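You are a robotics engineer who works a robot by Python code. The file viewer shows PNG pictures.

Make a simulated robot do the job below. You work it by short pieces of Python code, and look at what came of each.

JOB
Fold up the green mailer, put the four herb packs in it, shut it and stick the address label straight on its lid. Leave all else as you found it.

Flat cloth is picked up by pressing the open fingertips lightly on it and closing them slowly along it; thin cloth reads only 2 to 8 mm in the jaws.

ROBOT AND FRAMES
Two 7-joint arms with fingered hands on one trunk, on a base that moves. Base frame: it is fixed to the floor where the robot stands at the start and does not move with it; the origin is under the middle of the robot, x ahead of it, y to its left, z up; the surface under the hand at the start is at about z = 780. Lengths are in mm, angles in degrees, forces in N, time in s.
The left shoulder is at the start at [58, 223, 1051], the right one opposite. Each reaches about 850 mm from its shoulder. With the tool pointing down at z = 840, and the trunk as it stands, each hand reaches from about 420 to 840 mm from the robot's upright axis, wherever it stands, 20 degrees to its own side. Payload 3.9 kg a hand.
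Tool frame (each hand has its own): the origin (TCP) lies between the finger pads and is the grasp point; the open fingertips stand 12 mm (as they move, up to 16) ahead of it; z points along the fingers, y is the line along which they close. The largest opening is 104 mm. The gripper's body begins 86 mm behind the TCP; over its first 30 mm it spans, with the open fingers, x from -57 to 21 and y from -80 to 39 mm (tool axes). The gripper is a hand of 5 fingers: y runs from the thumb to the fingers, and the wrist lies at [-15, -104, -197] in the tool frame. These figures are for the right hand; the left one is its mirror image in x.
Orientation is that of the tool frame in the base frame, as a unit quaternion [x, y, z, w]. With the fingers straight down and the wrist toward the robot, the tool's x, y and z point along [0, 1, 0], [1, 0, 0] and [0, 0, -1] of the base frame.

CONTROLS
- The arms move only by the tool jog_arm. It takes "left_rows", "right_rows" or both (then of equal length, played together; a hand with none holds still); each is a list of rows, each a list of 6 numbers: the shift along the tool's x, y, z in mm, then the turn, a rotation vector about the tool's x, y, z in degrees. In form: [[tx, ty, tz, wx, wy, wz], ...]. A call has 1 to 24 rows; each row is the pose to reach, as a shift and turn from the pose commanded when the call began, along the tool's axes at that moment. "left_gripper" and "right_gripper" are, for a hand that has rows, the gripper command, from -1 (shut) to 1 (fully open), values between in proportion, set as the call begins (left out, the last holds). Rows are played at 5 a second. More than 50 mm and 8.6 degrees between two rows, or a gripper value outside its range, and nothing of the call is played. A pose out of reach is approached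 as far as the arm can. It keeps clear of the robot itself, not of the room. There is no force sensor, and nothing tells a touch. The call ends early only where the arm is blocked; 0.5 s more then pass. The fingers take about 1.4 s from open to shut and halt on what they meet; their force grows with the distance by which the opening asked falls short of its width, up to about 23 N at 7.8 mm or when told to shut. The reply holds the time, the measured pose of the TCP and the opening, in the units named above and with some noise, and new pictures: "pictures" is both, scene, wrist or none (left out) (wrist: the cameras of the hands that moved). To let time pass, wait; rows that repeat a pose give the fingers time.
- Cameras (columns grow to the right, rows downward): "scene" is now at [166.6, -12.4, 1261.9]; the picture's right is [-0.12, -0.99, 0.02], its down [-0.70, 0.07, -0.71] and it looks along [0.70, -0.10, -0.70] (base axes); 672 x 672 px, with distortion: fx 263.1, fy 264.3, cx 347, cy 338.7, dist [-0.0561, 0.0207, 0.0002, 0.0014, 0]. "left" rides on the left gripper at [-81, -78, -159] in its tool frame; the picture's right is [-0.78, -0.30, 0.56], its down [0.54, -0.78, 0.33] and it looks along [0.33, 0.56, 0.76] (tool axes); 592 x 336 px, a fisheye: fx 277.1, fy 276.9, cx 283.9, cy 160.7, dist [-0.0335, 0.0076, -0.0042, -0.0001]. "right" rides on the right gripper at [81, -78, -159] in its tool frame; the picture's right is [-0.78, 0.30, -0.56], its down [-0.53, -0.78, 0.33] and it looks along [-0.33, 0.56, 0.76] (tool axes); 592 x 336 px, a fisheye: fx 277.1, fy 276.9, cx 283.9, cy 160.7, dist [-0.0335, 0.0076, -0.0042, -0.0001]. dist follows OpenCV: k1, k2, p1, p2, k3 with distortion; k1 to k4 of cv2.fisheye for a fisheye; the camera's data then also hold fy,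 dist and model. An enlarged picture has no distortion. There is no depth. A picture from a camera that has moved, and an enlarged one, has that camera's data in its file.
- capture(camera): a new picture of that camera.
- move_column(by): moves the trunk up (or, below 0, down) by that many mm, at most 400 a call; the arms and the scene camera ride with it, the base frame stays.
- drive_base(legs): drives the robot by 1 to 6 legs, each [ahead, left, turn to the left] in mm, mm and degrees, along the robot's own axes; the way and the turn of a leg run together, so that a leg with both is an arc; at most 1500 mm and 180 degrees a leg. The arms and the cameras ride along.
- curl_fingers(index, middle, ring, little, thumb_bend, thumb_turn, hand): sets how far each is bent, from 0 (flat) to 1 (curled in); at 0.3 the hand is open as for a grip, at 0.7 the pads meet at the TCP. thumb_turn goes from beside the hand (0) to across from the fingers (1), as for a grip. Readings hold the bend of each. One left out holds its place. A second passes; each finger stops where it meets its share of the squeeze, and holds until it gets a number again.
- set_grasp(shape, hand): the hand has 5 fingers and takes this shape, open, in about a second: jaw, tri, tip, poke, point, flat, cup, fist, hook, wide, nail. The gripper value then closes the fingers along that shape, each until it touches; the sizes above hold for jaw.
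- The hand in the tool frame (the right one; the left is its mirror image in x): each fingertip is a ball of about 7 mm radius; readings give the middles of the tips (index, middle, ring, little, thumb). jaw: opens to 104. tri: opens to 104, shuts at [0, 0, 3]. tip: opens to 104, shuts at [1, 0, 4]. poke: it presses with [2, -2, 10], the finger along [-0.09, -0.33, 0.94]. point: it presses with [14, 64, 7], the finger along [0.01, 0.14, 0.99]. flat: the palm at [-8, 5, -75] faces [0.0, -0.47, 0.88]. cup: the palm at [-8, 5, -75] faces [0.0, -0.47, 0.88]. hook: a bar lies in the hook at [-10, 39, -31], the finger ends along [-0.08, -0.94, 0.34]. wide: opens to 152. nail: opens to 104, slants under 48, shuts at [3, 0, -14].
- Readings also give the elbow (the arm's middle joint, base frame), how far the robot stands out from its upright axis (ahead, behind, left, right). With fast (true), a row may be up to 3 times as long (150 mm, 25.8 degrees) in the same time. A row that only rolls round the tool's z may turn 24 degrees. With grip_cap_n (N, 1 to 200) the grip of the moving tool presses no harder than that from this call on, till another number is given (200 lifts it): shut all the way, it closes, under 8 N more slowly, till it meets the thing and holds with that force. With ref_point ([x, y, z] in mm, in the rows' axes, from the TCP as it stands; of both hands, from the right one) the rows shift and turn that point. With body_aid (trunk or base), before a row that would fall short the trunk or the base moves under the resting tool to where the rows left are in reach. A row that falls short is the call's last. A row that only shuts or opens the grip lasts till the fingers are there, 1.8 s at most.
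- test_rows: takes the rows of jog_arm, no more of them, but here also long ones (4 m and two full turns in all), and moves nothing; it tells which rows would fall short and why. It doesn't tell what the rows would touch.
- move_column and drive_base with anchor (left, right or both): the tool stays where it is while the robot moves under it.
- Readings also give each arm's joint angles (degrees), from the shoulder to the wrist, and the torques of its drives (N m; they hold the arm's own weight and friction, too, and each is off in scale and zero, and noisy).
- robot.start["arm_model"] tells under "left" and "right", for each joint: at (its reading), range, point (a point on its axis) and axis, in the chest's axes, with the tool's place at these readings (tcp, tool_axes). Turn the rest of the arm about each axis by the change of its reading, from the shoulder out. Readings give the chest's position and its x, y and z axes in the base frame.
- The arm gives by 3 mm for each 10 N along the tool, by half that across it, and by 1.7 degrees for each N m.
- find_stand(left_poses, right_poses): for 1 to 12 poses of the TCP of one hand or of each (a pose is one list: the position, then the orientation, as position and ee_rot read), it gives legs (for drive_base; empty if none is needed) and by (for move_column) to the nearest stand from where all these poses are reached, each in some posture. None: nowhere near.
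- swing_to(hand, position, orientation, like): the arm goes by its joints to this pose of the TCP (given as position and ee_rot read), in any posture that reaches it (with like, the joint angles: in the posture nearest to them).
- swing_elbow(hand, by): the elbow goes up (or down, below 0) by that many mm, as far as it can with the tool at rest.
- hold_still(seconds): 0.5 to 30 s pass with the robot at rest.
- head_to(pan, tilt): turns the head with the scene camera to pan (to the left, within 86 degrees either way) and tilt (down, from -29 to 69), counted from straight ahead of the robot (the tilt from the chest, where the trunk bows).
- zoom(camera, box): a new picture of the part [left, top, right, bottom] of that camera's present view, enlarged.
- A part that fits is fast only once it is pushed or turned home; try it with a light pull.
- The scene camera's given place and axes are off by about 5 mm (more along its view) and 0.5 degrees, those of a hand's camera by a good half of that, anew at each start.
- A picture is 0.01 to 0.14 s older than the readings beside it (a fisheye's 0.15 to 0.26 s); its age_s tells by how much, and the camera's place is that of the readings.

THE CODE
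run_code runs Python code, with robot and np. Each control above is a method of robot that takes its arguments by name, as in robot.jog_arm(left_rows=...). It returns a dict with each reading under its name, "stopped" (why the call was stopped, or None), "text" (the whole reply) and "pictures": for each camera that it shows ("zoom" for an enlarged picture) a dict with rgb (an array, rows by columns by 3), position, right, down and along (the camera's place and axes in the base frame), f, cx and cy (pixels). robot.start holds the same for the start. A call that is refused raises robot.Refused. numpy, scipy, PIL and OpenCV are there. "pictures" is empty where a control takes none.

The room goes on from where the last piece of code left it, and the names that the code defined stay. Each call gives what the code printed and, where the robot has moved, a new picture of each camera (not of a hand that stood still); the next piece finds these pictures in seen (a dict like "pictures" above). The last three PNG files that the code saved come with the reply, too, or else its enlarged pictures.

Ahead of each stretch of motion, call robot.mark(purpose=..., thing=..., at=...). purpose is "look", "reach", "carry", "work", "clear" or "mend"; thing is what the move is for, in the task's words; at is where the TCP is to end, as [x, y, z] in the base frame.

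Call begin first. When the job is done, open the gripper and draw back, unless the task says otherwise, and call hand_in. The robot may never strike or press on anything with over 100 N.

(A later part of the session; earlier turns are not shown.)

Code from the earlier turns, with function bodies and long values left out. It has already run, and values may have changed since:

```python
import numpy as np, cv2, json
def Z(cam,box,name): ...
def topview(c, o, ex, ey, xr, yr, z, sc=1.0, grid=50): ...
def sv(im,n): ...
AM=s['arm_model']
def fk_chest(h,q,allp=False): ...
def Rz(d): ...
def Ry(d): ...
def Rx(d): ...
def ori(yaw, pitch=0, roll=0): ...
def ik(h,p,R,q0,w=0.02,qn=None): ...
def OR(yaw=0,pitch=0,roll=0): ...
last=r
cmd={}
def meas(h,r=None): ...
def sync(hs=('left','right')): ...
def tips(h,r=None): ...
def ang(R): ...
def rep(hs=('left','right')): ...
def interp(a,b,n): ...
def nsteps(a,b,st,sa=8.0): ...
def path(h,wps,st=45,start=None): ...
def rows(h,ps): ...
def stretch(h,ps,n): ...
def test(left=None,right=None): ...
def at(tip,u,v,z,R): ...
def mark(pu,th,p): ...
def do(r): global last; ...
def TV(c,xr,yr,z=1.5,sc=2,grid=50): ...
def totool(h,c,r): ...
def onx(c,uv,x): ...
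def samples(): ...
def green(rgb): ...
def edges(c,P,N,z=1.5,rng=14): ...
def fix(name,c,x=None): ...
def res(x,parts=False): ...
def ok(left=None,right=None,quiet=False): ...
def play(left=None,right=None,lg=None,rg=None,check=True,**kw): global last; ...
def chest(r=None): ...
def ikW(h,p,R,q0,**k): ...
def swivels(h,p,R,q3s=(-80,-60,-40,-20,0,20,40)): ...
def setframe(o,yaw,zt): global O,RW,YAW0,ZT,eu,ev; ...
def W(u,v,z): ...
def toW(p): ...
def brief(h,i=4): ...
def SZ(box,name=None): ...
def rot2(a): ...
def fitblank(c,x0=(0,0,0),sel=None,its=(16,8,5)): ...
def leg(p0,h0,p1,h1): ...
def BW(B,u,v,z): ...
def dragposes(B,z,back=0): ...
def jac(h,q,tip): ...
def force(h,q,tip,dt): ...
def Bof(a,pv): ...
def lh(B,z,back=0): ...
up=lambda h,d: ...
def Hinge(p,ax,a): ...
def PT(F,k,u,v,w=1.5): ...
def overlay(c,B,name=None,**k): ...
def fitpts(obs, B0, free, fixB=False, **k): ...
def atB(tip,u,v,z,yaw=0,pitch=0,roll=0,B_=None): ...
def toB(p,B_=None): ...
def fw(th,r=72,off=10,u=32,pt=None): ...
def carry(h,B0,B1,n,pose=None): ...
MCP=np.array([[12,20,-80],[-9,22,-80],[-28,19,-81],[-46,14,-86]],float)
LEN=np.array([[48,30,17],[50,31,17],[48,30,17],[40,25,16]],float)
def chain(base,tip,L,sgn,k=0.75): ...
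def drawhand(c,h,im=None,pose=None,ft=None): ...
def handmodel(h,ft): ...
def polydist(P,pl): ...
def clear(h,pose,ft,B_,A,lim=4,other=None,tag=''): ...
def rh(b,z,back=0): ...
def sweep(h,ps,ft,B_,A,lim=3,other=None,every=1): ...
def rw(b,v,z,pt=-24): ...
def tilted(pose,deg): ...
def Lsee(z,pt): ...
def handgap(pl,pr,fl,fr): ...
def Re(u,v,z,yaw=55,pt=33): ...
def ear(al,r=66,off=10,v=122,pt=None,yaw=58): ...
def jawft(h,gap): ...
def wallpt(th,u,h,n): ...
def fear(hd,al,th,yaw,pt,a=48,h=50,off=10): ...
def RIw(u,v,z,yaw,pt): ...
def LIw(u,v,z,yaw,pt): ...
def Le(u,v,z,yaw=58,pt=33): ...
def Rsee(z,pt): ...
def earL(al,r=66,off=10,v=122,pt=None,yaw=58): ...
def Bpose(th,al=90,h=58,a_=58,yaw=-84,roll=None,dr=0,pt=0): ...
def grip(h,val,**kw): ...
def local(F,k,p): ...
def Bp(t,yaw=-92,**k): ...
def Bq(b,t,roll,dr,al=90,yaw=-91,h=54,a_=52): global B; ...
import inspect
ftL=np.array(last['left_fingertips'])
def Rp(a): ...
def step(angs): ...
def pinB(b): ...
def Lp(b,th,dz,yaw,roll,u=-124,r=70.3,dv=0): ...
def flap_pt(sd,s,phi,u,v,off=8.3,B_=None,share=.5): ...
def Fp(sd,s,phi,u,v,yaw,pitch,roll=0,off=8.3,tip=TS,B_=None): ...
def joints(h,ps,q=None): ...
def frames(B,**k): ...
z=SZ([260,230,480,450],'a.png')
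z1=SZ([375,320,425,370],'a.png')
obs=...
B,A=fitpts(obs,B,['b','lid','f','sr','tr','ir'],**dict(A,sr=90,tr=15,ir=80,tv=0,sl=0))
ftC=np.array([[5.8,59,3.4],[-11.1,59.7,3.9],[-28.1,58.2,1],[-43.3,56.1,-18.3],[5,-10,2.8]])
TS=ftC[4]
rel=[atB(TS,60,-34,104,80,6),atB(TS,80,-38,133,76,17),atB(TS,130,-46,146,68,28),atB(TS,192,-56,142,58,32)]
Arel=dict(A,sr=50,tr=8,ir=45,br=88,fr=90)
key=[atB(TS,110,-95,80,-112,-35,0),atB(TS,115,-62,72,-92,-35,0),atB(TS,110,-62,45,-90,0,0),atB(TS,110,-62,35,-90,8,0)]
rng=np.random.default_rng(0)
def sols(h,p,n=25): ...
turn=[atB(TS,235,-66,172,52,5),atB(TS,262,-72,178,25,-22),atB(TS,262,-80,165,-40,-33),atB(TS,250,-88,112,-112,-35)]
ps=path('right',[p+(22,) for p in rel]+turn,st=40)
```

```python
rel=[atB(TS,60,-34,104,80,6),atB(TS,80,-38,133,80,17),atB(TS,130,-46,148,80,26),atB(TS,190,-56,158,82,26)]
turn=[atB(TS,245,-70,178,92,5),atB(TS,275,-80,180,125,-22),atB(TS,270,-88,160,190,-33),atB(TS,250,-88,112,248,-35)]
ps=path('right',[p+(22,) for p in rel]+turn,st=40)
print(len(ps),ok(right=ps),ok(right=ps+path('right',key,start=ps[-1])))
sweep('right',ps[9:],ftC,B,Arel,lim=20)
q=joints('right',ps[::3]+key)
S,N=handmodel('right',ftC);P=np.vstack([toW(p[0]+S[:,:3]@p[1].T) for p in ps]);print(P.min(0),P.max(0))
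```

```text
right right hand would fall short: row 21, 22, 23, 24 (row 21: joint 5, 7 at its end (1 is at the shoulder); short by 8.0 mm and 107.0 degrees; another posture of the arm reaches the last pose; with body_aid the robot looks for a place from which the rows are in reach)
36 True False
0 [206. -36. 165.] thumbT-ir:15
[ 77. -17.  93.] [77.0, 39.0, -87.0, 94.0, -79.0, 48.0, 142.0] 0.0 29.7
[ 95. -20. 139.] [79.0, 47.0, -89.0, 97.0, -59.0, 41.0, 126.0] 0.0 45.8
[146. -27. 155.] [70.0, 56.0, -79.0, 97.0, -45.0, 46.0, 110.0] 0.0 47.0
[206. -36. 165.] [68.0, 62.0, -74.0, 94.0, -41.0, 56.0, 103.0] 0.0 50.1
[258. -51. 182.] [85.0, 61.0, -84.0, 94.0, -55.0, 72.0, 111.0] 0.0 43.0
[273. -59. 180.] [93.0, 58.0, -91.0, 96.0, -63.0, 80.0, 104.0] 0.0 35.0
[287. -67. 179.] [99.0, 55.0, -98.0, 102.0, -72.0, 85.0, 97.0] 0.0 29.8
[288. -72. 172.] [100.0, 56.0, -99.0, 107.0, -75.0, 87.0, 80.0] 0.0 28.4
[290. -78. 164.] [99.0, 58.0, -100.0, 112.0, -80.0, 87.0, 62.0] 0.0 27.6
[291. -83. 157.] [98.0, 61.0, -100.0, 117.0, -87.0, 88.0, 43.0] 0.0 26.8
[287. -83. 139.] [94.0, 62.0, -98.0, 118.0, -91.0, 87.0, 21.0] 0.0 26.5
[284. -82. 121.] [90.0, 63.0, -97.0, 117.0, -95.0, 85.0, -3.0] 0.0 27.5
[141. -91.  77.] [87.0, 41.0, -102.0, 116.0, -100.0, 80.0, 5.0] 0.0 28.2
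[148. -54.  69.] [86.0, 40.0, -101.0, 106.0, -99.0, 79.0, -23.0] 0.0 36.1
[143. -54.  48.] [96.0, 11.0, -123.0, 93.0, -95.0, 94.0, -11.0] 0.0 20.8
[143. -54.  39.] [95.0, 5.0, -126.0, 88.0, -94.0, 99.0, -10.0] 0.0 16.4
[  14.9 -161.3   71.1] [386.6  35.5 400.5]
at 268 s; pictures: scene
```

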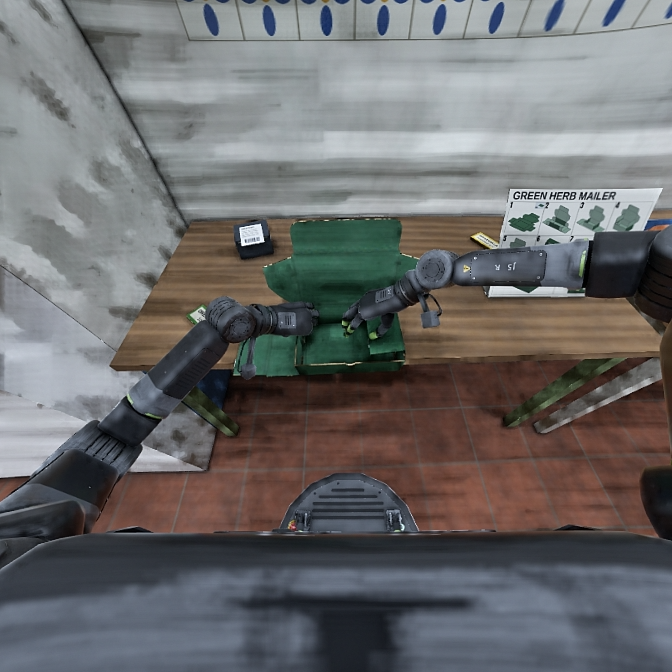

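```python
mark('mend','mailer right side wall',ps[-1][0])
play(right=ps)
do(robot.curl_fingers(hand='right',index=.6,middle=.6,ring=.79,little=.8,thumb_bend=.38))
rep();print(last['right_fingertips']);print(ok(right=path('right',key)))
z=SZ([260,230,480,450],'a.png');z1=SZ([370,270,480,380],'b.png')
```

```text
t 278.5 stopped None
left tcp [-97.2  37.7  51.7] ypr [-88.6   0.2  36.7] err [0.9 0.4 4. ] gap 0.0 bend [0.68, 0.7, 0.57, 0.55, 0.74, 1.0]
   tips [[-90.5, 36.6, 43.8], [-91.4, 48.6, 56.1], [-73.5, 59.9, 68.5], [-69.4, 65.6, 87.0], [-102.0, 36.8, 50.7]]
   q [30.9, 35.4, -38.0, 104.9, 53.4, -54.4, -60.4] elb [-390.1 -298.4  154.9] tq [11.75, 5.62, 3.55, 2.6, 0.07, 0.09, 0.12]
right tcp [280.9 -80.8 108.1] ypr [-111.2  -35.1   -0.2] err [-0.2  0.4 -0.5] gap 62.0 bend [0.53, 0.6, 0.67, 0.61, 0.4, 0.98]
   tips [[300.4, -82.2, 88.0], [289.3, -96.1, 93.8], [279.6, -111.0, 101.9], [280.1, -127.5, 106.4], [241.8, -63.3, 134.3]]
   q [97.6, 62.5, -108.3, 115.7, -94.2, 78.6, -17.0] elb [ 516.6 -303.3  402. ] tq [10.63, -0.84, 6.13, -0.82, -0.08, 0.09, 0.06]
[[5.9, 26.9, 5.7], [-11.1, 19.2, 4.0], [-28.5, 11.6, -0.5], [-43.8, 14.3, -7.8], [2.1, -50.1, 3.1]]
True
at 279 s; pictures: scene, right, a.png, b.png
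```

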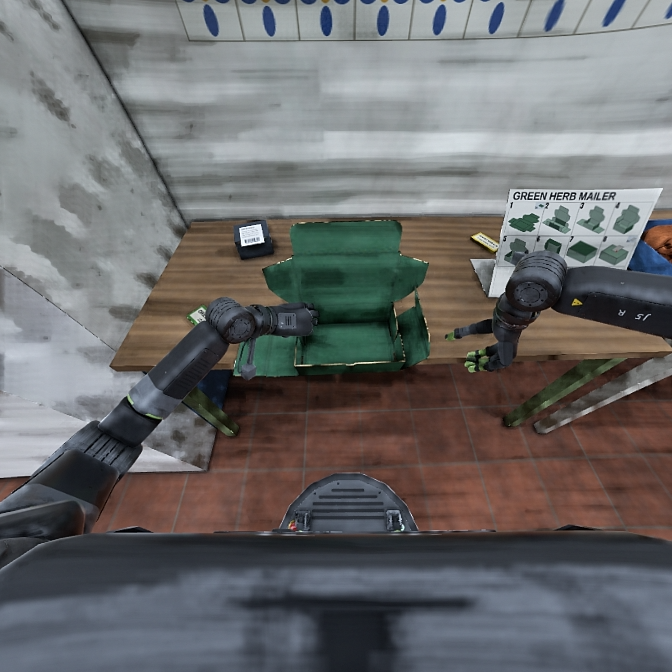

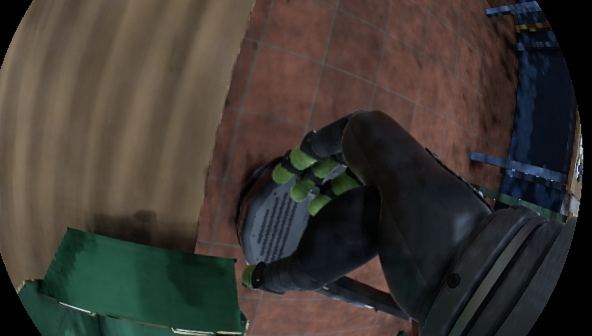

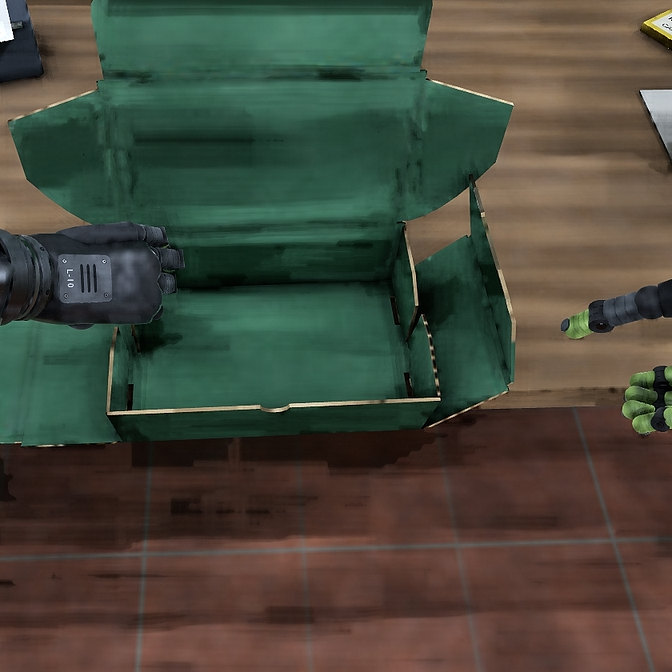

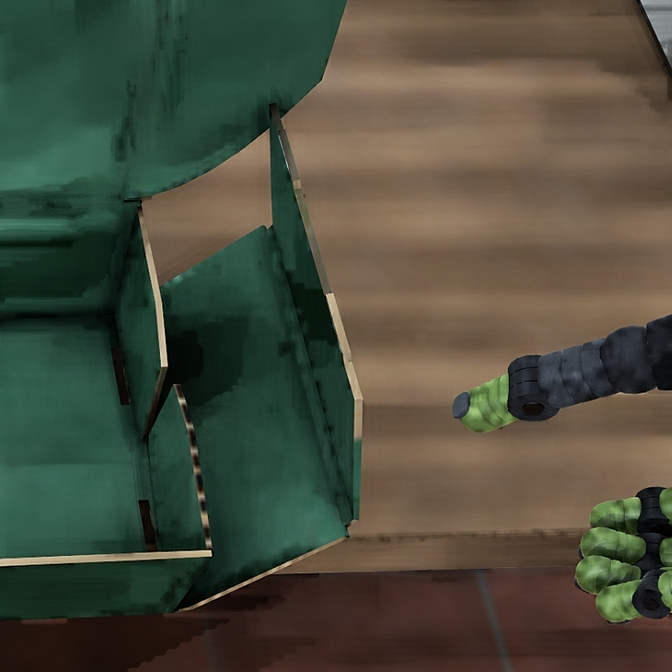

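```python
r=robot.capture(camera='scene');print([k for k in r if 'finger' in k or 'bend' in k]);print(r.get('right_bend'),r.get('right_fingertips'))
print(last['text'][:1500])
obs=[(z,'f',-126,-162.5,(108,413)),(z,'f',126,-162.5,(439,399)),(z,'dl',-188,289,(8,121)),(z,'dr',188,289,(514,103)),(z,'sl',-210,-83,(21,445)),(z,'lid',116,323,(426,70)),(z,'lid',-116,323,(97,78)),
(z1,'f',126,-162.5,(210,552)),(z1,'sr',210,-83,(345,535)),(z1,'ir',217,-79,(354,520)),(z1,'ir',295.5,-76,(355,401)),(z1,'ir',295.5,76,(271,104)),(z1,'sr',210,83,(264,225)),(z1,'b',126,162,(138,203)),(z1,'br',203,144,(161,365)),(z1,'fr',203,-144,(177,385))]
B,A=fitpts(obs,B,['b','lid','f','sr','tr','ir','br','fr'],**dict(A,sr=45,tr=10,ir=45,br=88,fr=90));overlay(z1,B,'b.png',**A)
```

```text
[]
None None
time_s: 278.5
left_position: [246.7, -123.9, 831.0]
left_ee_rot: [0.933, -0.176, 0.309, 0.06]
left_finger_gap: 0.0
left_shape: fingers
left_bend: [0.68, 0.7, 0.57, 0.55, 0.74, 1.0]
left_fingertips: [[-5.8, 6.7, 5.6], [11.2, 6.1, 2.9], [27.4, 24.3, -0.5], [42.9, 28.5, -11.9], [-1.3, -4.8, 0.3]]
left_joint angles: [30.9, 35.4, -38.0, 104.9, 53.4, -54.4, -60.4]
left_joint torques: [11.75, 5.62, 3.55, 2.6, 0.07, 0.09, 0.12]
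left_elbow: [49.5, 276.0, 934.2]
right_position: [-8.5, -427.0, 887.4]
right_ee_rot: [0.884, -0.357, 0.111, -0.28]
right_finger_gap: 62.0
right_shape: fingers
right_bend: [0.53, 0.6, 0.67, 0.61, 0.4, 0.98]
right_fingertips: [[5.9, 26.9, 5.7], [-11.1, 19.2, 4.0], [-28.5, 11.6, -0.5], [-43.8, 14.3, -7.8], [2.1, -50.1, 3.1]]
right_joint angles: [97.6, 62.5, -108.3, 115.7, -94.2, 78.6, -17.0]
right_joint torques: [10.63, -0.84, 6.13, -0.82, -0.08, 0.09, 0.06]
right_elbow: [-304.7, -558.7, 1181.3]
trunk travel left (down, up): [-285.0, 106.0]
robot x, y, heading: [-270.7, -19.7, -24.5]
stands out: [550.0, 375.0, 482.0, 578.0]
chest position: [-286.2, -14.9, 1171.9]
chest axes: [[0.91, -0.4126, -0.0404], [0.413, 0.9107, 0.0008], [0.0365, -0.0174, 0.9992]]
head pan, tilt: [0.1, 52.0]
B [22.2 11.7  0.9] {'f': 74.9, 'fl': 91.5, 'fr': 89.1, 'br': 88.5, 'bl': 86.3, 'b': 91.9, 'lid': -1.8, 'sr': 43.3, 'tr': 17.7, 'ir': 42.3, 'tv': 0, 'sl': 0} res [3.2 0.9 0.9 4.1 0.8 3.4 1.3 0.8 0.4 0.6 0.4 0.9 0.8 2.1 0.  0.1]
at 279 s; pictures: b.png
```

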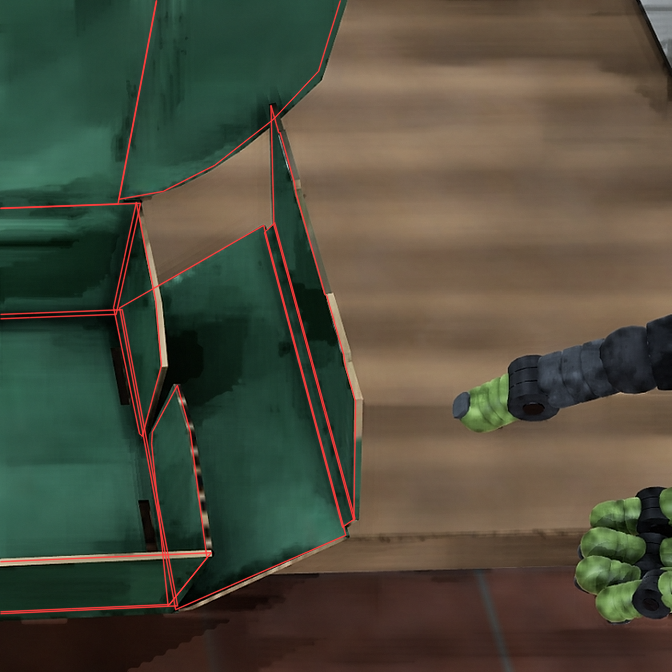

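```python
do(robot.hold_still(seconds=0.5));print(last['right_bend'],last['right_fingertips'])
```

```text
[0.6, 0.6, 0.76, 0.61, 0.42, 0.98] [[6.1, 20.0, 3.8], [-11.1, 19.2, 4.0], [-26.3, -6.7, -9.7], [-43.9, 14.8, -8.7], [2.1, -50.1, 3.1]]
at 279 s; pictures: scene, right
```

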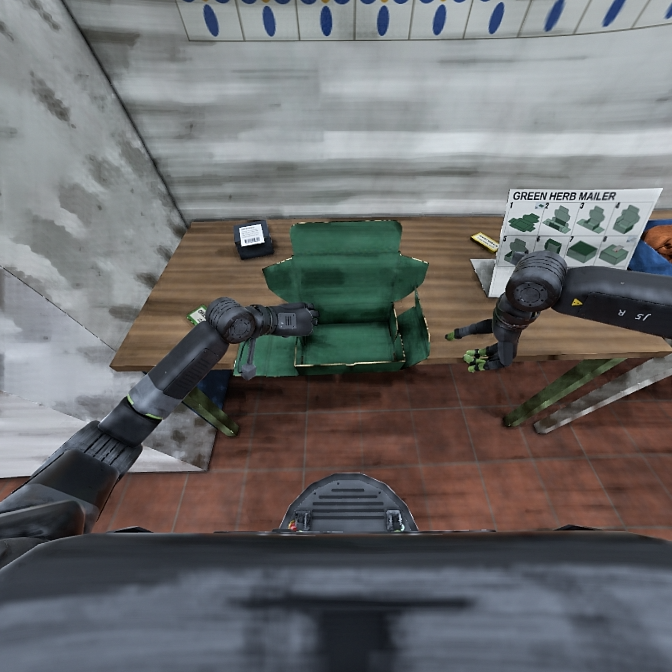

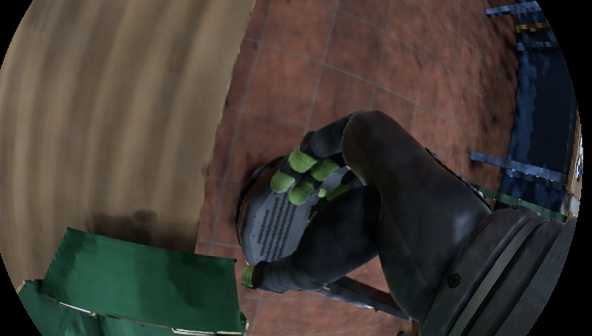

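```python
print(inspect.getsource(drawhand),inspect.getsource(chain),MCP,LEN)
ftW=np.array(last['right_fingertips'])
for i in range(4): print(i,chain(MCP[i],ftW[i],LEN[i],1).round(1).tolist())
z1=SZ([440,300,530,390],'a.png');zr=fix('right',Z('right',[230,90,430,290],'b.png'))
```

```text
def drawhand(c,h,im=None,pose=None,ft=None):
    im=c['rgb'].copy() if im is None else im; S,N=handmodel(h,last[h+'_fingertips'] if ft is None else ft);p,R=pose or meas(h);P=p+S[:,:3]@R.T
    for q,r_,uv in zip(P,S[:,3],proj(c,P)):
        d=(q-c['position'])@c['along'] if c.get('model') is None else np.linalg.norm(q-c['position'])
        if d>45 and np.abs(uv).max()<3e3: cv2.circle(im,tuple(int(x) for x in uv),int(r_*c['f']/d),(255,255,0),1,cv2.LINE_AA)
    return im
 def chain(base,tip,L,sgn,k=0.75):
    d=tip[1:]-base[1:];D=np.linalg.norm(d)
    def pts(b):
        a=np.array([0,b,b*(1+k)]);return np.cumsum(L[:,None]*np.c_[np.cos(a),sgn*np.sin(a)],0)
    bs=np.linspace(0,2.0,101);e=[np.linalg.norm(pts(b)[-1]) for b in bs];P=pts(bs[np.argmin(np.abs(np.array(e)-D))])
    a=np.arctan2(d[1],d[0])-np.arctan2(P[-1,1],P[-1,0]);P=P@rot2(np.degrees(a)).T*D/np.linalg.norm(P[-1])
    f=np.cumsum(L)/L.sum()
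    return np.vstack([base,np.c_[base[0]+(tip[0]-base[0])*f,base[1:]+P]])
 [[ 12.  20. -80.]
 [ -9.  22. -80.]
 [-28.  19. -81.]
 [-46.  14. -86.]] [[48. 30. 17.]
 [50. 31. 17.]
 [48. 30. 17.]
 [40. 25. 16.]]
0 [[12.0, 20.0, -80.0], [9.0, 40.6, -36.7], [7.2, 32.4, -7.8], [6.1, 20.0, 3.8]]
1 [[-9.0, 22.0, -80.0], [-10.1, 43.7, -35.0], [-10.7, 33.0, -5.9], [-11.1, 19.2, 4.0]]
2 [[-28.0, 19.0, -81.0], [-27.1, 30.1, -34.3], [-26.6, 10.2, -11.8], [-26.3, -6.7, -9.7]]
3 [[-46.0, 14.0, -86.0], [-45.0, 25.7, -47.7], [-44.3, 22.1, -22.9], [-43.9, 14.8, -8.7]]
at 279 s; pictures: a.png, b.png
```

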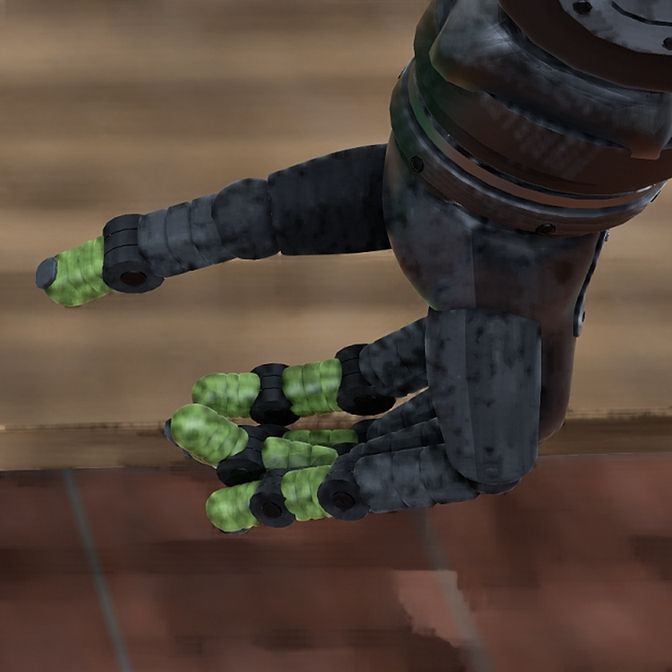

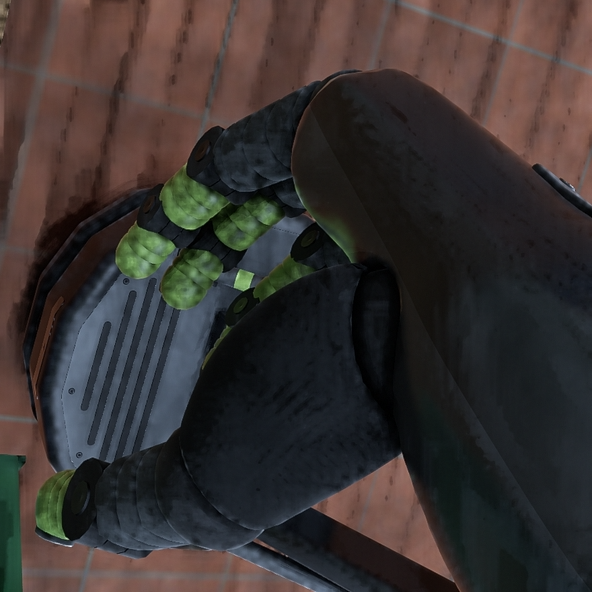

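```python
FM=ftW[1].copy();TT=ftW[4].copy()
def tipsB(p,ft=None): return toB(toW(p[0]+(ftW if ft is None else ft)@p[1].T)).round(0).tolist()
def ringD(p):
    c=chain(MCP[2],ftW[2],LEN[2],1);return toB(toW(p[0]+c[2:]@p[1].T)).round(0).tolist()
Q1=atB(FM,140,-104,57,-115,-31,10);Q15=atB(FM,141,-88,55,-106,-30,10);Q2=atB(FM,138,-75,53,-96,-29,10);Q3=atB(FM,137.5,-75,50,-94,-12,8);Q4=atB(FM,137,-75,46,-92,3,6)
for q in (Q1,Q15,Q2,Q3,Q4): print(tipsB(q),'ringD',ringD(q))
for q,f,tr,ir in ((Q1,75,20,70),(Q15,82,25,65),(Q2,90,35,62),(Q3,90,55,65),(Q4,90,65,72)): clear('right',q,ftW,B,dict(A,sr=90,f=f,tr=tr,ir=ir,b=89),lim=6)
```

```text
[[148.0, -89.0, 60.0], [140.0, -104.0, 57.0], [118.0, -115.0, 79.0], [128.0, -137.0, 64.0], [89.0, -73.0, 95.0]] ringD [[133.0, -121.0, 72.0], [118.0, -115.0, 79.0]]
[[146.0, -72.0, 58.0], [141.0, -88.0, 55.0], [121.0, -102.0, 77.0], [134.0, -122.0, 62.0], [86.0, -65.0, 92.0]] ringD [[136.0, -106.0, 70.0], [121.0, -102.0, 77.0]]
[[141.0, -58.0, 56.0], [138.0, -75.0, 53.0], [120.0, -92.0, 75.0], [137.0, -110.0, 60.0], [79.0, -62.0, 89.0]] ringD [[136.0, -93.0, 68.0], [120.0, -92.0, 75.0]]
[[140.0, -58.0, 52.0], [138.0, -75.0, 50.0], [114.0, -91.0, 66.0], [133.0, -109.0, 59.0], [71.0, -59.0, 67.0]] ringD [[131.0, -92.0, 65.0], [114.0, -91.0, 66.0]]
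[[138.0, -58.0, 48.0], [137.0, -75.0, 46.0], [110.0, -90.0, 57.0], [131.0, -109.0, 55.0], [68.0, -59.0, 45.0]] ringD [[127.0, -92.0, 60.0], [110.0, -90.0, 57.0]]
 thumbT-ir:-4 thumbD-ir:4 ringT-f:4
 thumbT-ir:-6 thumbD-ir:1 ringT-f:2 ringD-f:3 ringT-fr:4 ringD-fr:4 middleT-sr:5
 thumbT-ir:-3 middleT-sr:0 ringD-sr:2 ringD-f:2 ringT-f:2 ringM-sr:3 indexT-sr:3 ringD-fr:3 middleT-fr:3
 thumbT-ir:-1 middleT-sr:0 ringM-sr:0 ringD-sr:0 ringD-f:1 ringT-f:1 ringM-f:1 indexT-sr:2 ringM-fr:2
 middleT-sr:-0 ringM-f:-0 ringD-f:-0 ringM-sr:-0 ringD-sr:-0 ringT-f:0 indexT-sr:1 ringM-fr:1 ringD-fr:1
at 279 s; pictures: none, as the robot has not moved
```

```python
mark('reach','mailer right side wall',Q2[0])
do(robot.curl_fingers(hand='right',thumb_bend=.17));print(last['right_bend'],last['right_fingertips'])
ftW=np.array(last['right_fingertips']);FM=ftW[1].copy();TT=ftW[4].copy()
Q1=atB(FM,140,-104,49,-112,-29,3);Q15=atB(FM,141,-88,49,-104,-28,4);Q2=atB(FM,138,-75,49,-96,-27,6)
for q in (Q1,Q15,Q2): print(tipsB(q),'ringD',ringD(q))
for q,f,tr,ir in ((Q1,75,20,65),(Q15,82,25,62),(Q2,90,30,60)): clear('right',q,ftW,B,dict(A,sr=90,f=f,tr=tr,ir=ir,b=89),lim=6)
for s_,ph in ((43,60),(60,62),(75,64),(90,68),(90,78)): print(s_,ph,toB([flap_pt('r',s_,ph,275,-60,share=.3)]).round())
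```

```text
[0.6, 0.6, 0.79, 0.61, 0.23, 0.97] [[6.1, 20.0, 3.8], [-11.1, 19.2, 4.0], [-24.8, -9.7, -18.0], [-43.5, 14.9, -7.7], [-1.1, -69.9, -2.4]]
[[147.0, -88.0, 50.0], [140.0, -104.0, 49.0], [121.0, -113.0, 81.0], [129.0, -135.0, 60.0], [73.0, -69.0, 98.0]] ringD [[133.0, -118.0, 71.0], [121.0, -113.0, 81.0]]
[[146.0, -72.0, 50.0], [141.0, -88.0, 49.0], [122.0, -100.0, 81.0], [135.0, -121.0, 59.0], [69.0, -63.0, 97.0]] ringD [[136.0, -103.0, 71.0], [122.0, -100.0, 81.0]]
[[141.0, -58.0, 51.0], [138.0, -75.0, 49.0], [121.0, -90.0, 80.0], [136.0, -108.0, 58.0], [62.0, -62.0, 96.0]] ringD [[134.0, -91.0, 70.0], [121.0, -90.0, 80.0]]
 thumbT-ir:-5 thumbD-ir:0 ringT-f:2 ringD-f:3 ringT-fr:5 ringD-fr:5
 thumbT-ir:-5 ringT-f:-1 ringD-f:-0 ringT-fr:1 thumbD-ir:1 ringD-fr:1 middleT-sr:5 ringM-f:5 ringM-fr:5
 thumbT-ir:-2 ringD-f:-0 ringD-sr:-0 ringM-sr:0 ringT-f:0 middleT-sr:0 ringD-fr:1 ringT-fr:3 thumbD-ir:3
43 60 [[188. -60. 122.]]
60 62 [[148. -60. 133.]]
75 64 [[112. -60. 132.]]
90 68 [[ 76. -60. 120.]]
90 78 [[ 72. -60. 111.]]
at 280 s; pictures: scene, right
```

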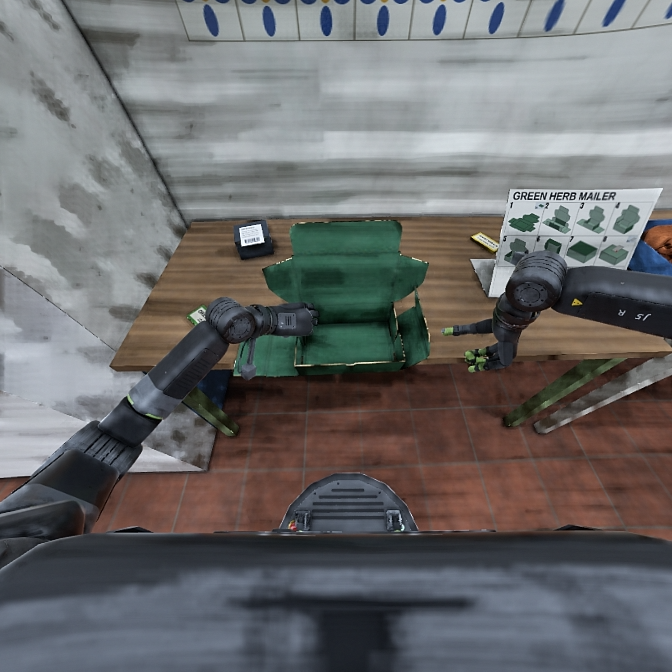

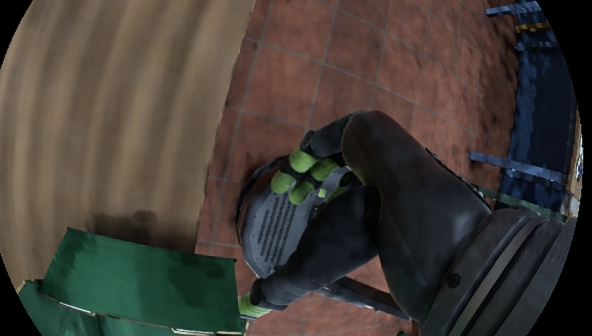

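```python
do(robot.curl_fingers(hand='right',ring=.75));print(last['right_bend'],last['right_fingertips'])
ftW=np.array(last['right_fingertips']);FM=ftW[1].copy();TT=ftW[4].copy()
Q1=atB(FM,140,-103,48,-110,-27,2);Q15=atB(FM,141,-88,48,-103,-27,3);Q2=atB(FM,138,-75,48,-96,-27,5)
for q in (Q1,Q15,Q2): print(tipsB(q),'ringD',ringD(q))
for q,f,tr,ir in ((Q1,75,20,65),(Q15,82,25,62),(Q2,90,30,60)): clear('right',q,ftW,B,dict(A,sr=90,f=f,tr=tr,ir=ir,b=89),lim=6)
```

```text
[0.6, 0.6, 0.75, 0.61, 0.2, 0.97] [[6.1, 20.0, 3.8], [-11.1, 19.2, 4.0], [-26.0, -2.9, -8.9], [-45.0, 16.1, -7.6], [-0.7, -70.1, -2.9]]
[[147.0, -87.0, 48.0], [140.0, -103.0, 48.0], [122.0, -113.0, 69.0], [131.0, -136.0, 59.0], [71.0, -69.0, 95.0]] ringD [[137.0, -119.0, 64.0], [122.0, -113.0, 69.0]]
[[146.0, -71.0, 49.0], [141.0, -88.0, 48.0], [124.0, -100.0, 69.0], [136.0, -122.0, 58.0], [68.0, -63.0, 95.0]] ringD [[140.0, -104.0, 64.0], [124.0, -100.0, 69.0]]
[[141.0, -58.0, 49.0], [138.0, -75.0, 48.0], [122.0, -90.0, 68.0], [137.0, -110.0, 57.0], [63.0, -61.0, 95.0]] ringD [[139.0, -92.0, 63.0], [122.0, -90.0, 68.0]]
 thumbT-ir:-8 thumbD-ir:-3 ringT-f:4
 thumbT-ir:-7 thumbD-ir:-1 ringT-f:1 ringT-fr:2 ringD-f:3 ringD-fr:4 middleT-sr:5
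 thumbT-ir:-3 ringD-sr:-0 ringT-f:0 middleT-sr:0 ringD-f:1 ringD-fr:2 ringT-sr:2 ringT-fr:2 thumbD-ir:3
at 281 s; pictures: scene
```

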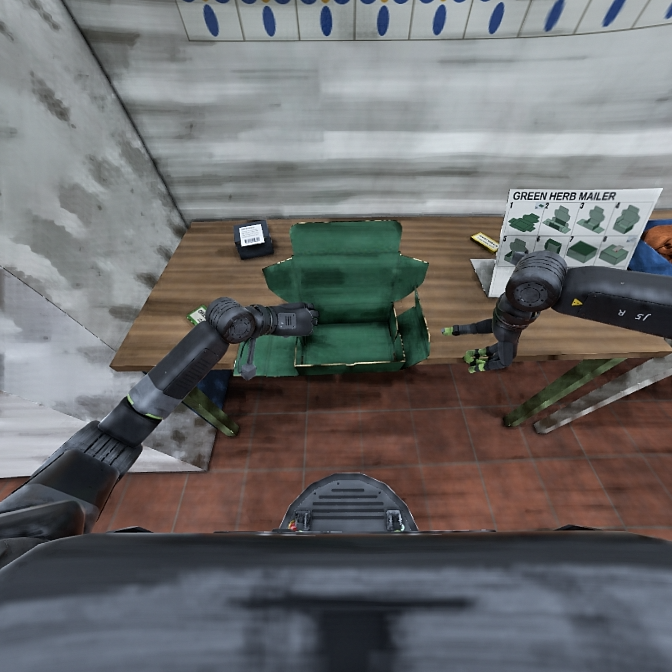

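```python
Q1=atB(FM,138,-103,54,-112,-27,2);print(tipsB(Q1))
Ts=[(203,-65,122),(176,-65,126),(148,-65,132),(126,-65,132),(104,-65,129),(84,-66,121),(74,-66,111)]
P=[atB(TT,*t,-112,-29,2) for t in Ts]+[Q1]
As=[dict(A,b=89,sr=s_,tr=ph*.3,ir=ph*.7) for s_,ph in ((43,60),(48,60),(60,62),(69,63),(79,65),(89,67),(90,77),(90,88))]
sweep('right',P,ftW,B,As,lim=6)
pre=path('right',[P[0]],st=30)
Lc=(cmd['left'][0]+W(0,3.5,-1)-W(0,0,0),cmd['left'][1])
Rr=pre+P[1:];Lr=[Lc]*len(Rr)
mark('work','mailer right side wall',Q1[0])
play(Lr,Rr)
brief('left');brief('right');print(pinB(B),toB(tips('right')).round(1).tolist())
z1=SZ([365,290,465,390],'a.png');overlay(z1,B,'b.png',**As[-1])
```

```text
[[145.0, -87.0, 54.0], [138.0, -103.0, 54.0], [119.0, -112.0, 75.0], [127.0, -136.0, 65.0], [70.0, -66.0, 101.0]]
1 [256. -70.  90.] thumbT-ir:-1 thumbD-ir:6
2 [228. -71.  96.] thumbT-ir:-1
3 [206. -71.  96.] thumbT-ir:-2
4 [184. -71.  93.] thumbT-ir:0
5 [164. -73.  85.] thumbT-ir:1
6 [154. -73.  75.] thumbT-ir:-0 ringT-f:1 ringD-f:3 ringT-fr:4 ringD-fr:4
7 [151. -74.  67.] thumbT-ir:1 ringT-f:2 ringD-f:4 ringT-fr:5 middleT-fr:6 ringD-fr:6
left err [ 1.3 -1.4  5.7] tip [-101.6   38.5   51.4] ypr [-88.7   0.3  36.7] [9.98, 6.52, 3.51, 1.45, -0.03, -0.13, 0.04] [-1.3, -4.8, 0.3]
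right err [-1.   0.3  2.4] tip [ 98.1 -62.4  95. ] ypr [-111.3  -27.1    2.1] [11.85, -0.44, 4.44, -0.39, 0.29, 0.34, -0.12] [-7.8, -58.9, 0.7]
[-118.6   31.3   50. ] [[142.1, -88.0, 56.2], [137.0, -102.7, 56.4], [118.3, -112.0, 77.4], [126.4, -135.4, 66.9], [74.7, -75.2, 95.0]]
at 283 s; pictures: scene, right, a.png, b.png
```

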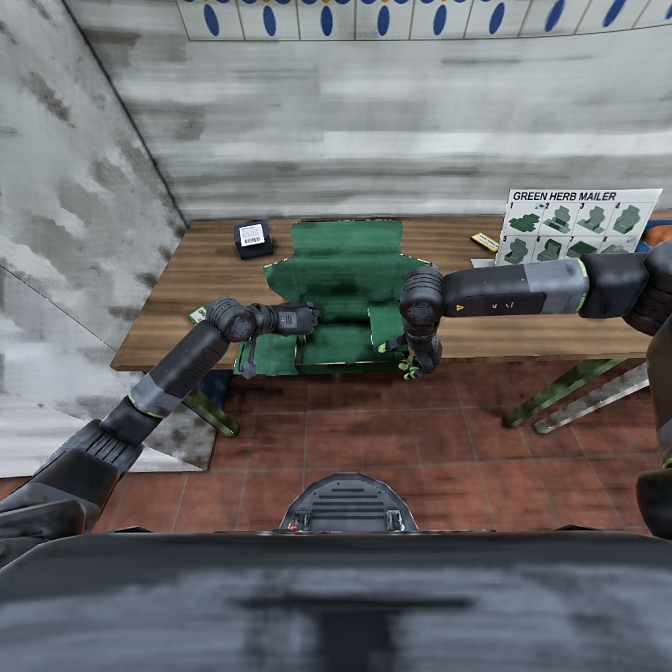

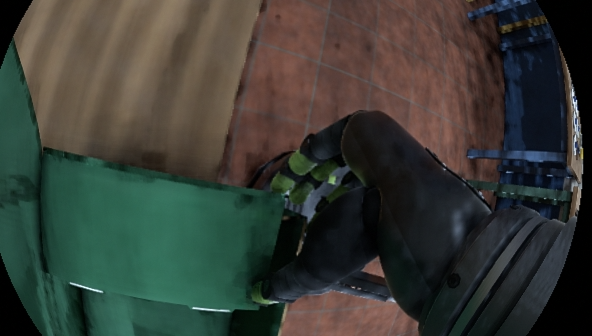

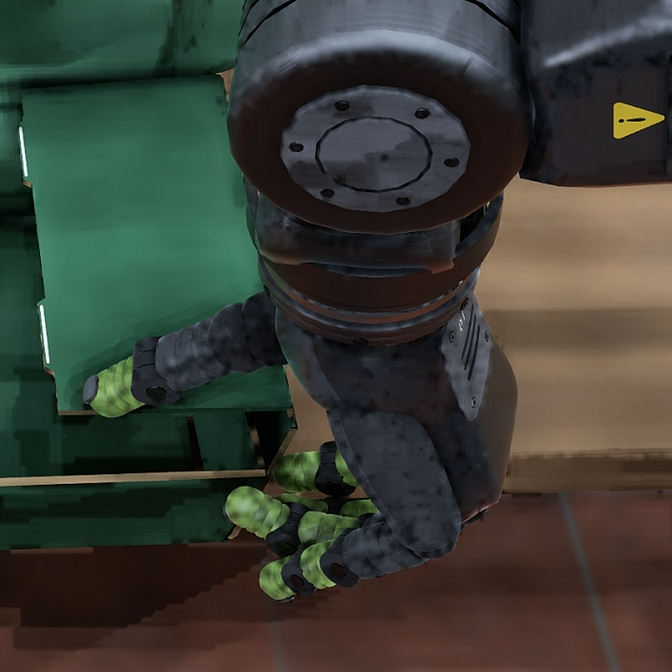

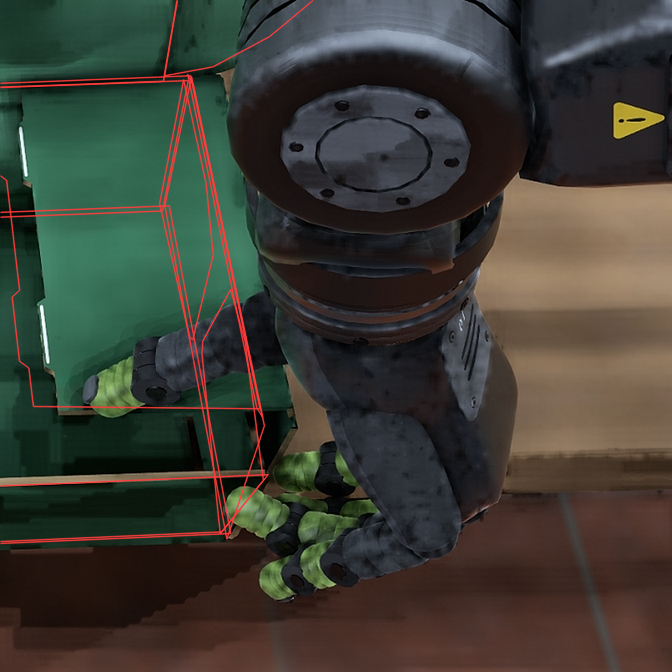

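```python
z=SZ([260,230,480,450],'a.png');zr=fix('right',Z('right',[220,150,380,310],'b.png'))
obs=[(z1,'f',126,-162.5,(266,472)),(z1,'ir',295.5,-76,(58,412)),(z1,'ir',295.5,76,(21,90)),(z1,'ir',217,79,(219,73)),(z1,'sr',210,-83,(294,428)),(z1,'ir',217,-79,(291,410)),(z1,'base',129,-81.5,(228,541))]
B2,A2=fitpts(obs,B,['f','sr','tr','ir'],**dict(A,sr=78,tr=30,ir=70,b=89));overlay(z,B2,'c.png',**A2)
```

```text
B [21.9 11.3  0.6] {'f': 76.1, 'fl': 91.5, 'fr': 89.1, 'br': 88.5, 'bl': 86.3, 'b': 89, 'lid': -1.8, 'sr': 82.4, 'tr': 31.1, 'ir': 66.8, 'tv': 0, 'sl': 0} res [0.6 4.2 1.1 4.3 1.2 1.4 5.5]
at 283 s; pictures: a.png, b.png, c.png
```

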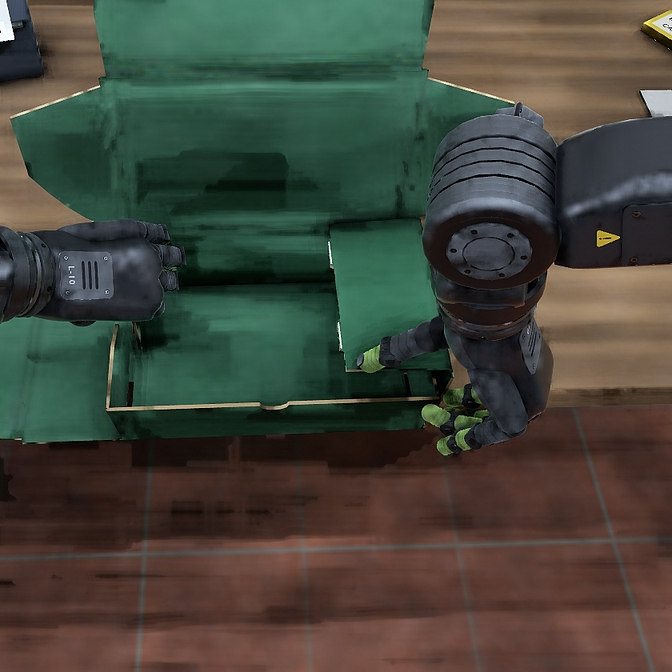

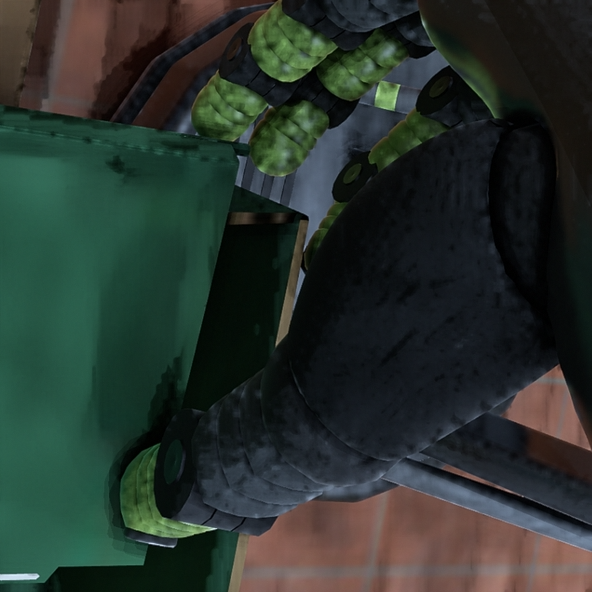

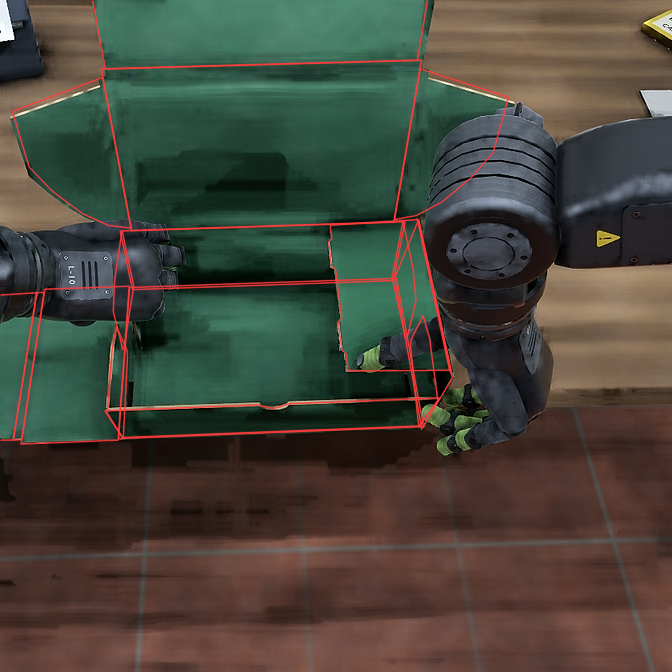

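```python
B=B2
mark('work','mailer front wall',Q2[0])
do(robot.curl_fingers(hand='right',index=.52,middle=.49));print(last['right_bend'],last['right_fingertips'],toB(tips('right')).round(1).tolist())
S=[atB(FM,138,-95,54,-109,-27,2),atB(FM,137.5,-87,54,-105,-27,2),atB(FM,137,-80,53.5,-101,-27,2),atB(FM,136.5,-74.5,53,-98,-27,2)]
ft=np.array(last['right_fingertips'])
for q in S: print(tipsB(q,ft))
```

```text
[0.52, 0.49, 0.75, 0.61, 0.01, 0.99] [[6.7, 29.6, 5.8], [-11.1, 33.9, 3.6], [-26.0, -2.9, -8.9], [-45.0, 16.1, -7.6], [-5.8, -77.0, -8.2]] [[151.2, -89.0, 50.5], [149.1, -107.4, 49.9], [118.0, -112.0, 77.1], [126.2, -135.4, 66.7], [63.4, -69.5, 110.7]]
[[152.0, -81.0, 48.0], [151.0, -99.0, 48.0], [120.0, -105.0, 75.0], [129.0, -128.0, 65.0], [63.0, -66.0, 109.0]]
[[150.0, -72.0, 48.0], [150.0, -90.0, 48.0], [120.0, -99.0, 75.0], [131.0, -121.0, 65.0], [61.0, -63.0, 109.0]]
[[149.0, -64.0, 48.0], [150.0, -82.0, 47.0], [120.0, -93.0, 74.0], [133.0, -114.0, 64.0], [59.0, -61.0, 108.0]]
[[147.0, -58.0, 47.0], [150.0, -76.0, 47.0], [121.0, -88.0, 74.0], [134.0, -109.0, 64.0], [58.0, -60.0, 108.0]]
at 284 s; pictures: scene, right
```

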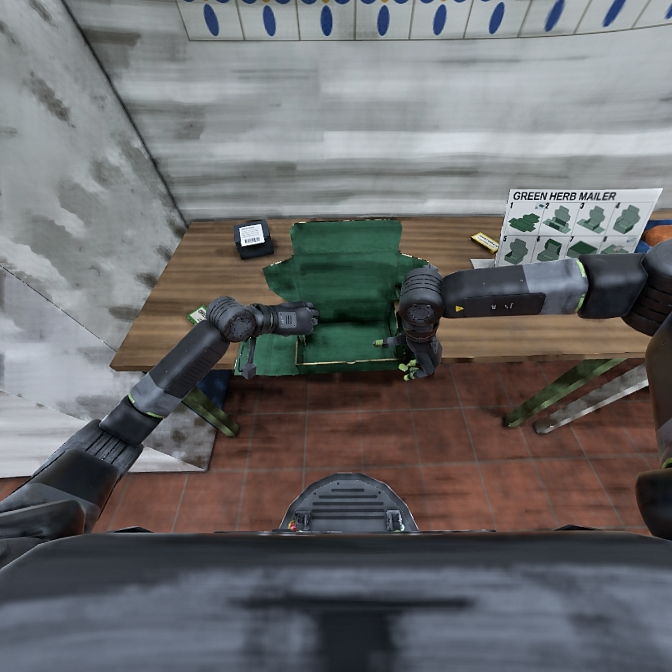

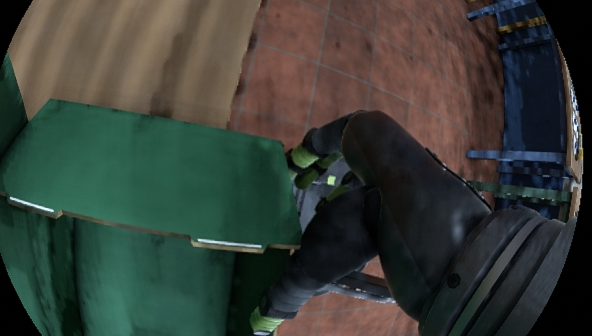

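```python
z1=SZ([365,280,475,390],'a.png');zr=fix('right',Z('right',[150,100,386,336],'b.png'));zl=fix('left',Z('left',[130,0,330,200],'c.png'));rep()
```

```text
t 284.4 stopped None
left tcp [-97.   39.6  52. ] ypr [-88.7   0.3  36.7] err [ 1.1 -1.2  5.3] gap 0.0 bend [0.68, 0.7, 0.57, 0.55, 0.74, 1.0]
   tips [[-90.3, 38.5, 44.1], [-91.2, 50.5, 56.4], [-73.2, 61.8, 68.9], [-69.2, 67.4, 87.3], [-101.8, 38.7, 51.0]]
   q [31.2, 35.2, -38.1, 104.2, 53.7, -54.2, -60.8] elb [-384.6 -294.9  161.5] tq [10.76, 5.81, 3.24, 1.61, -0.04, -0.14, 0.13]
right tcp [149.3 -74.4  68.8] ypr [-111.3  -26.9    2. ] err [-2.1 -0.7  2.1] gap 92.7 bend [0.52, 0.49, 0.75, 0.61, 0.01, 0.99]
   tips [[174.1, -76.1, 50.5], [172.2, -94.5, 49.9], [141.1, -99.4, 77.1], [149.6, -122.7, 66.7], [86.1, -57.6, 110.7]]
   q [93.1, 34.3, -110.0, 110.3, -97.2, 81.7, 6.8] elb [ 408.9 -185.9  389.2] tq [14.19, -0.1, 6.36, -1.02, 0.0, 0.27, 0.03]
at 284 s; pictures: a.png, b.png, c.png
```

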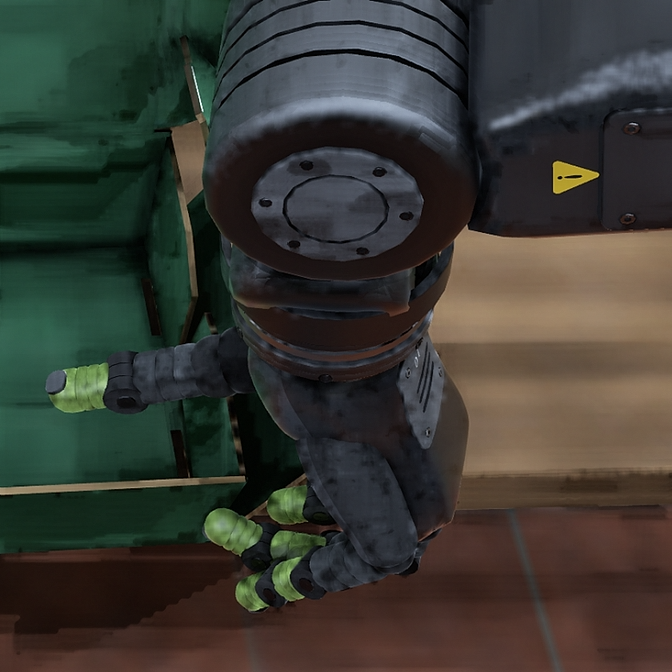

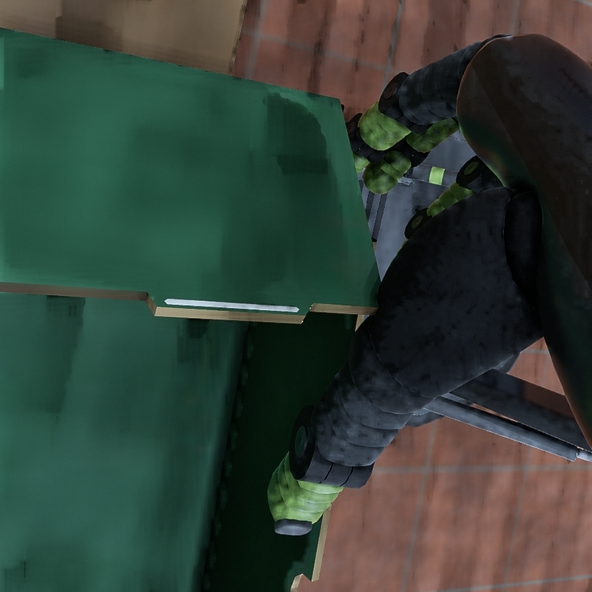

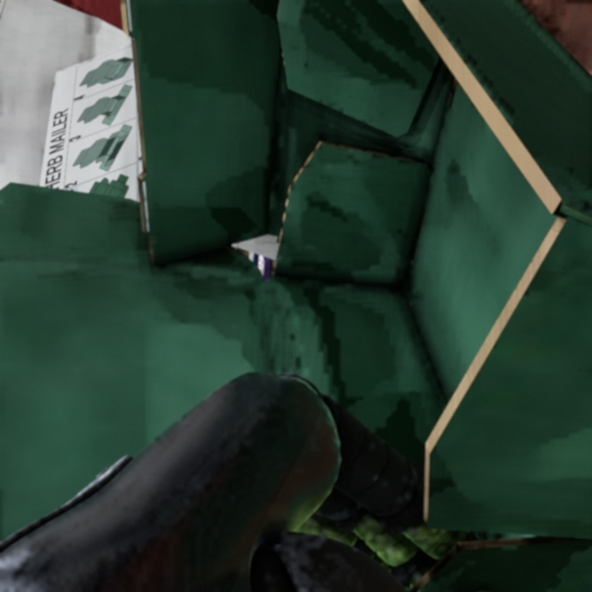

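```python
P=[atB(FM,142,-122,58,-112,-27,2),atB(FM,160,-138,62,-112,-27,2),atB(FM,255,-138,72,-108,-28,2),atB(FM,292,-105,74,-105,-28,2),atB(FM,292,-80,74,-105,-28,2)]
ps=path('right',[(p[0],p[1],20 if i<2 else 40) for i,p in enumerate(P)])
ft=np.array(last['right_fingertips'])
Arel=dict(A,sr=43,tr=18,ir=42,b=89)
sweep('right',ps,ft,B,Arel,lim=8)
mark('mend','mailer right side wall',ps[-1][0])
play(right=ps)
do(robot.curl_fingers(hand='right',index=.6,middle=.52,ring=.45,little=.72,thumb_bend=.22,thumb_turn=1))
do(robot.hold_still(seconds=.6));rep();print(last['right_fingertips'])
z=SZ([260,230,480,450],'a.png');z1=SZ([370,270,480,380],'b.png')
```

```text
t 288.7 stopped None
left tcp [-96.7  39.7  51.9] ypr [-88.6   0.4  36.7] err [ 1.4 -1.1  5.2] gap 0.0 bend [0.68, 0.71, 0.57, 0.55, 0.74, 1.0]
   tips [[-90.0, 38.5, 44.0], [-90.9, 50.5, 56.3], [-73.0, 61.9, 68.8], [-69.0, 67.6, 87.2], [-101.5, 38.7, 50.9]]
   q [31.5, 35.3, -37.9, 104.6, 53.7, -54.6, -60.5] elb [-388.4 -299.5  155.3] tq [10.64, 5.64, 3.15, 1.95, -0.02, -0.1, 0.12]
right tcp [301.6 -52.2  87.3] ypr [-104.6  -28.     2.1] err [-1.2 -0.7  0.4] gap 70.5 bend [0.6, 0.52, 0.45, 0.58, 0.36, 0.97]
   tips [[318.5, -49.2, 74.3], [322.1, -68.0, 69.7], [328.9, -86.5, 67.1], [309.8, -102.9, 83.4], [245.0, -39.6, 119.2]]
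   q [98.9, 56.9, -113.0, 108.6, -98.1, 79.5, -24.3] elb [ 501.  -273.3  403.1] tq [11.78, -0.77, 5.98, -1.09, -0.17, 0.24, 0.07]
[[6.7, 20.0, 4.4], [-10.8, 29.1, 4.0], [-27.0, 40.0, 0.5], [-47.1, 19.3, -7.8], [-0.9, -66.2, -0.9]]
at 289 s; pictures: scene, right, a.png, b.png
```

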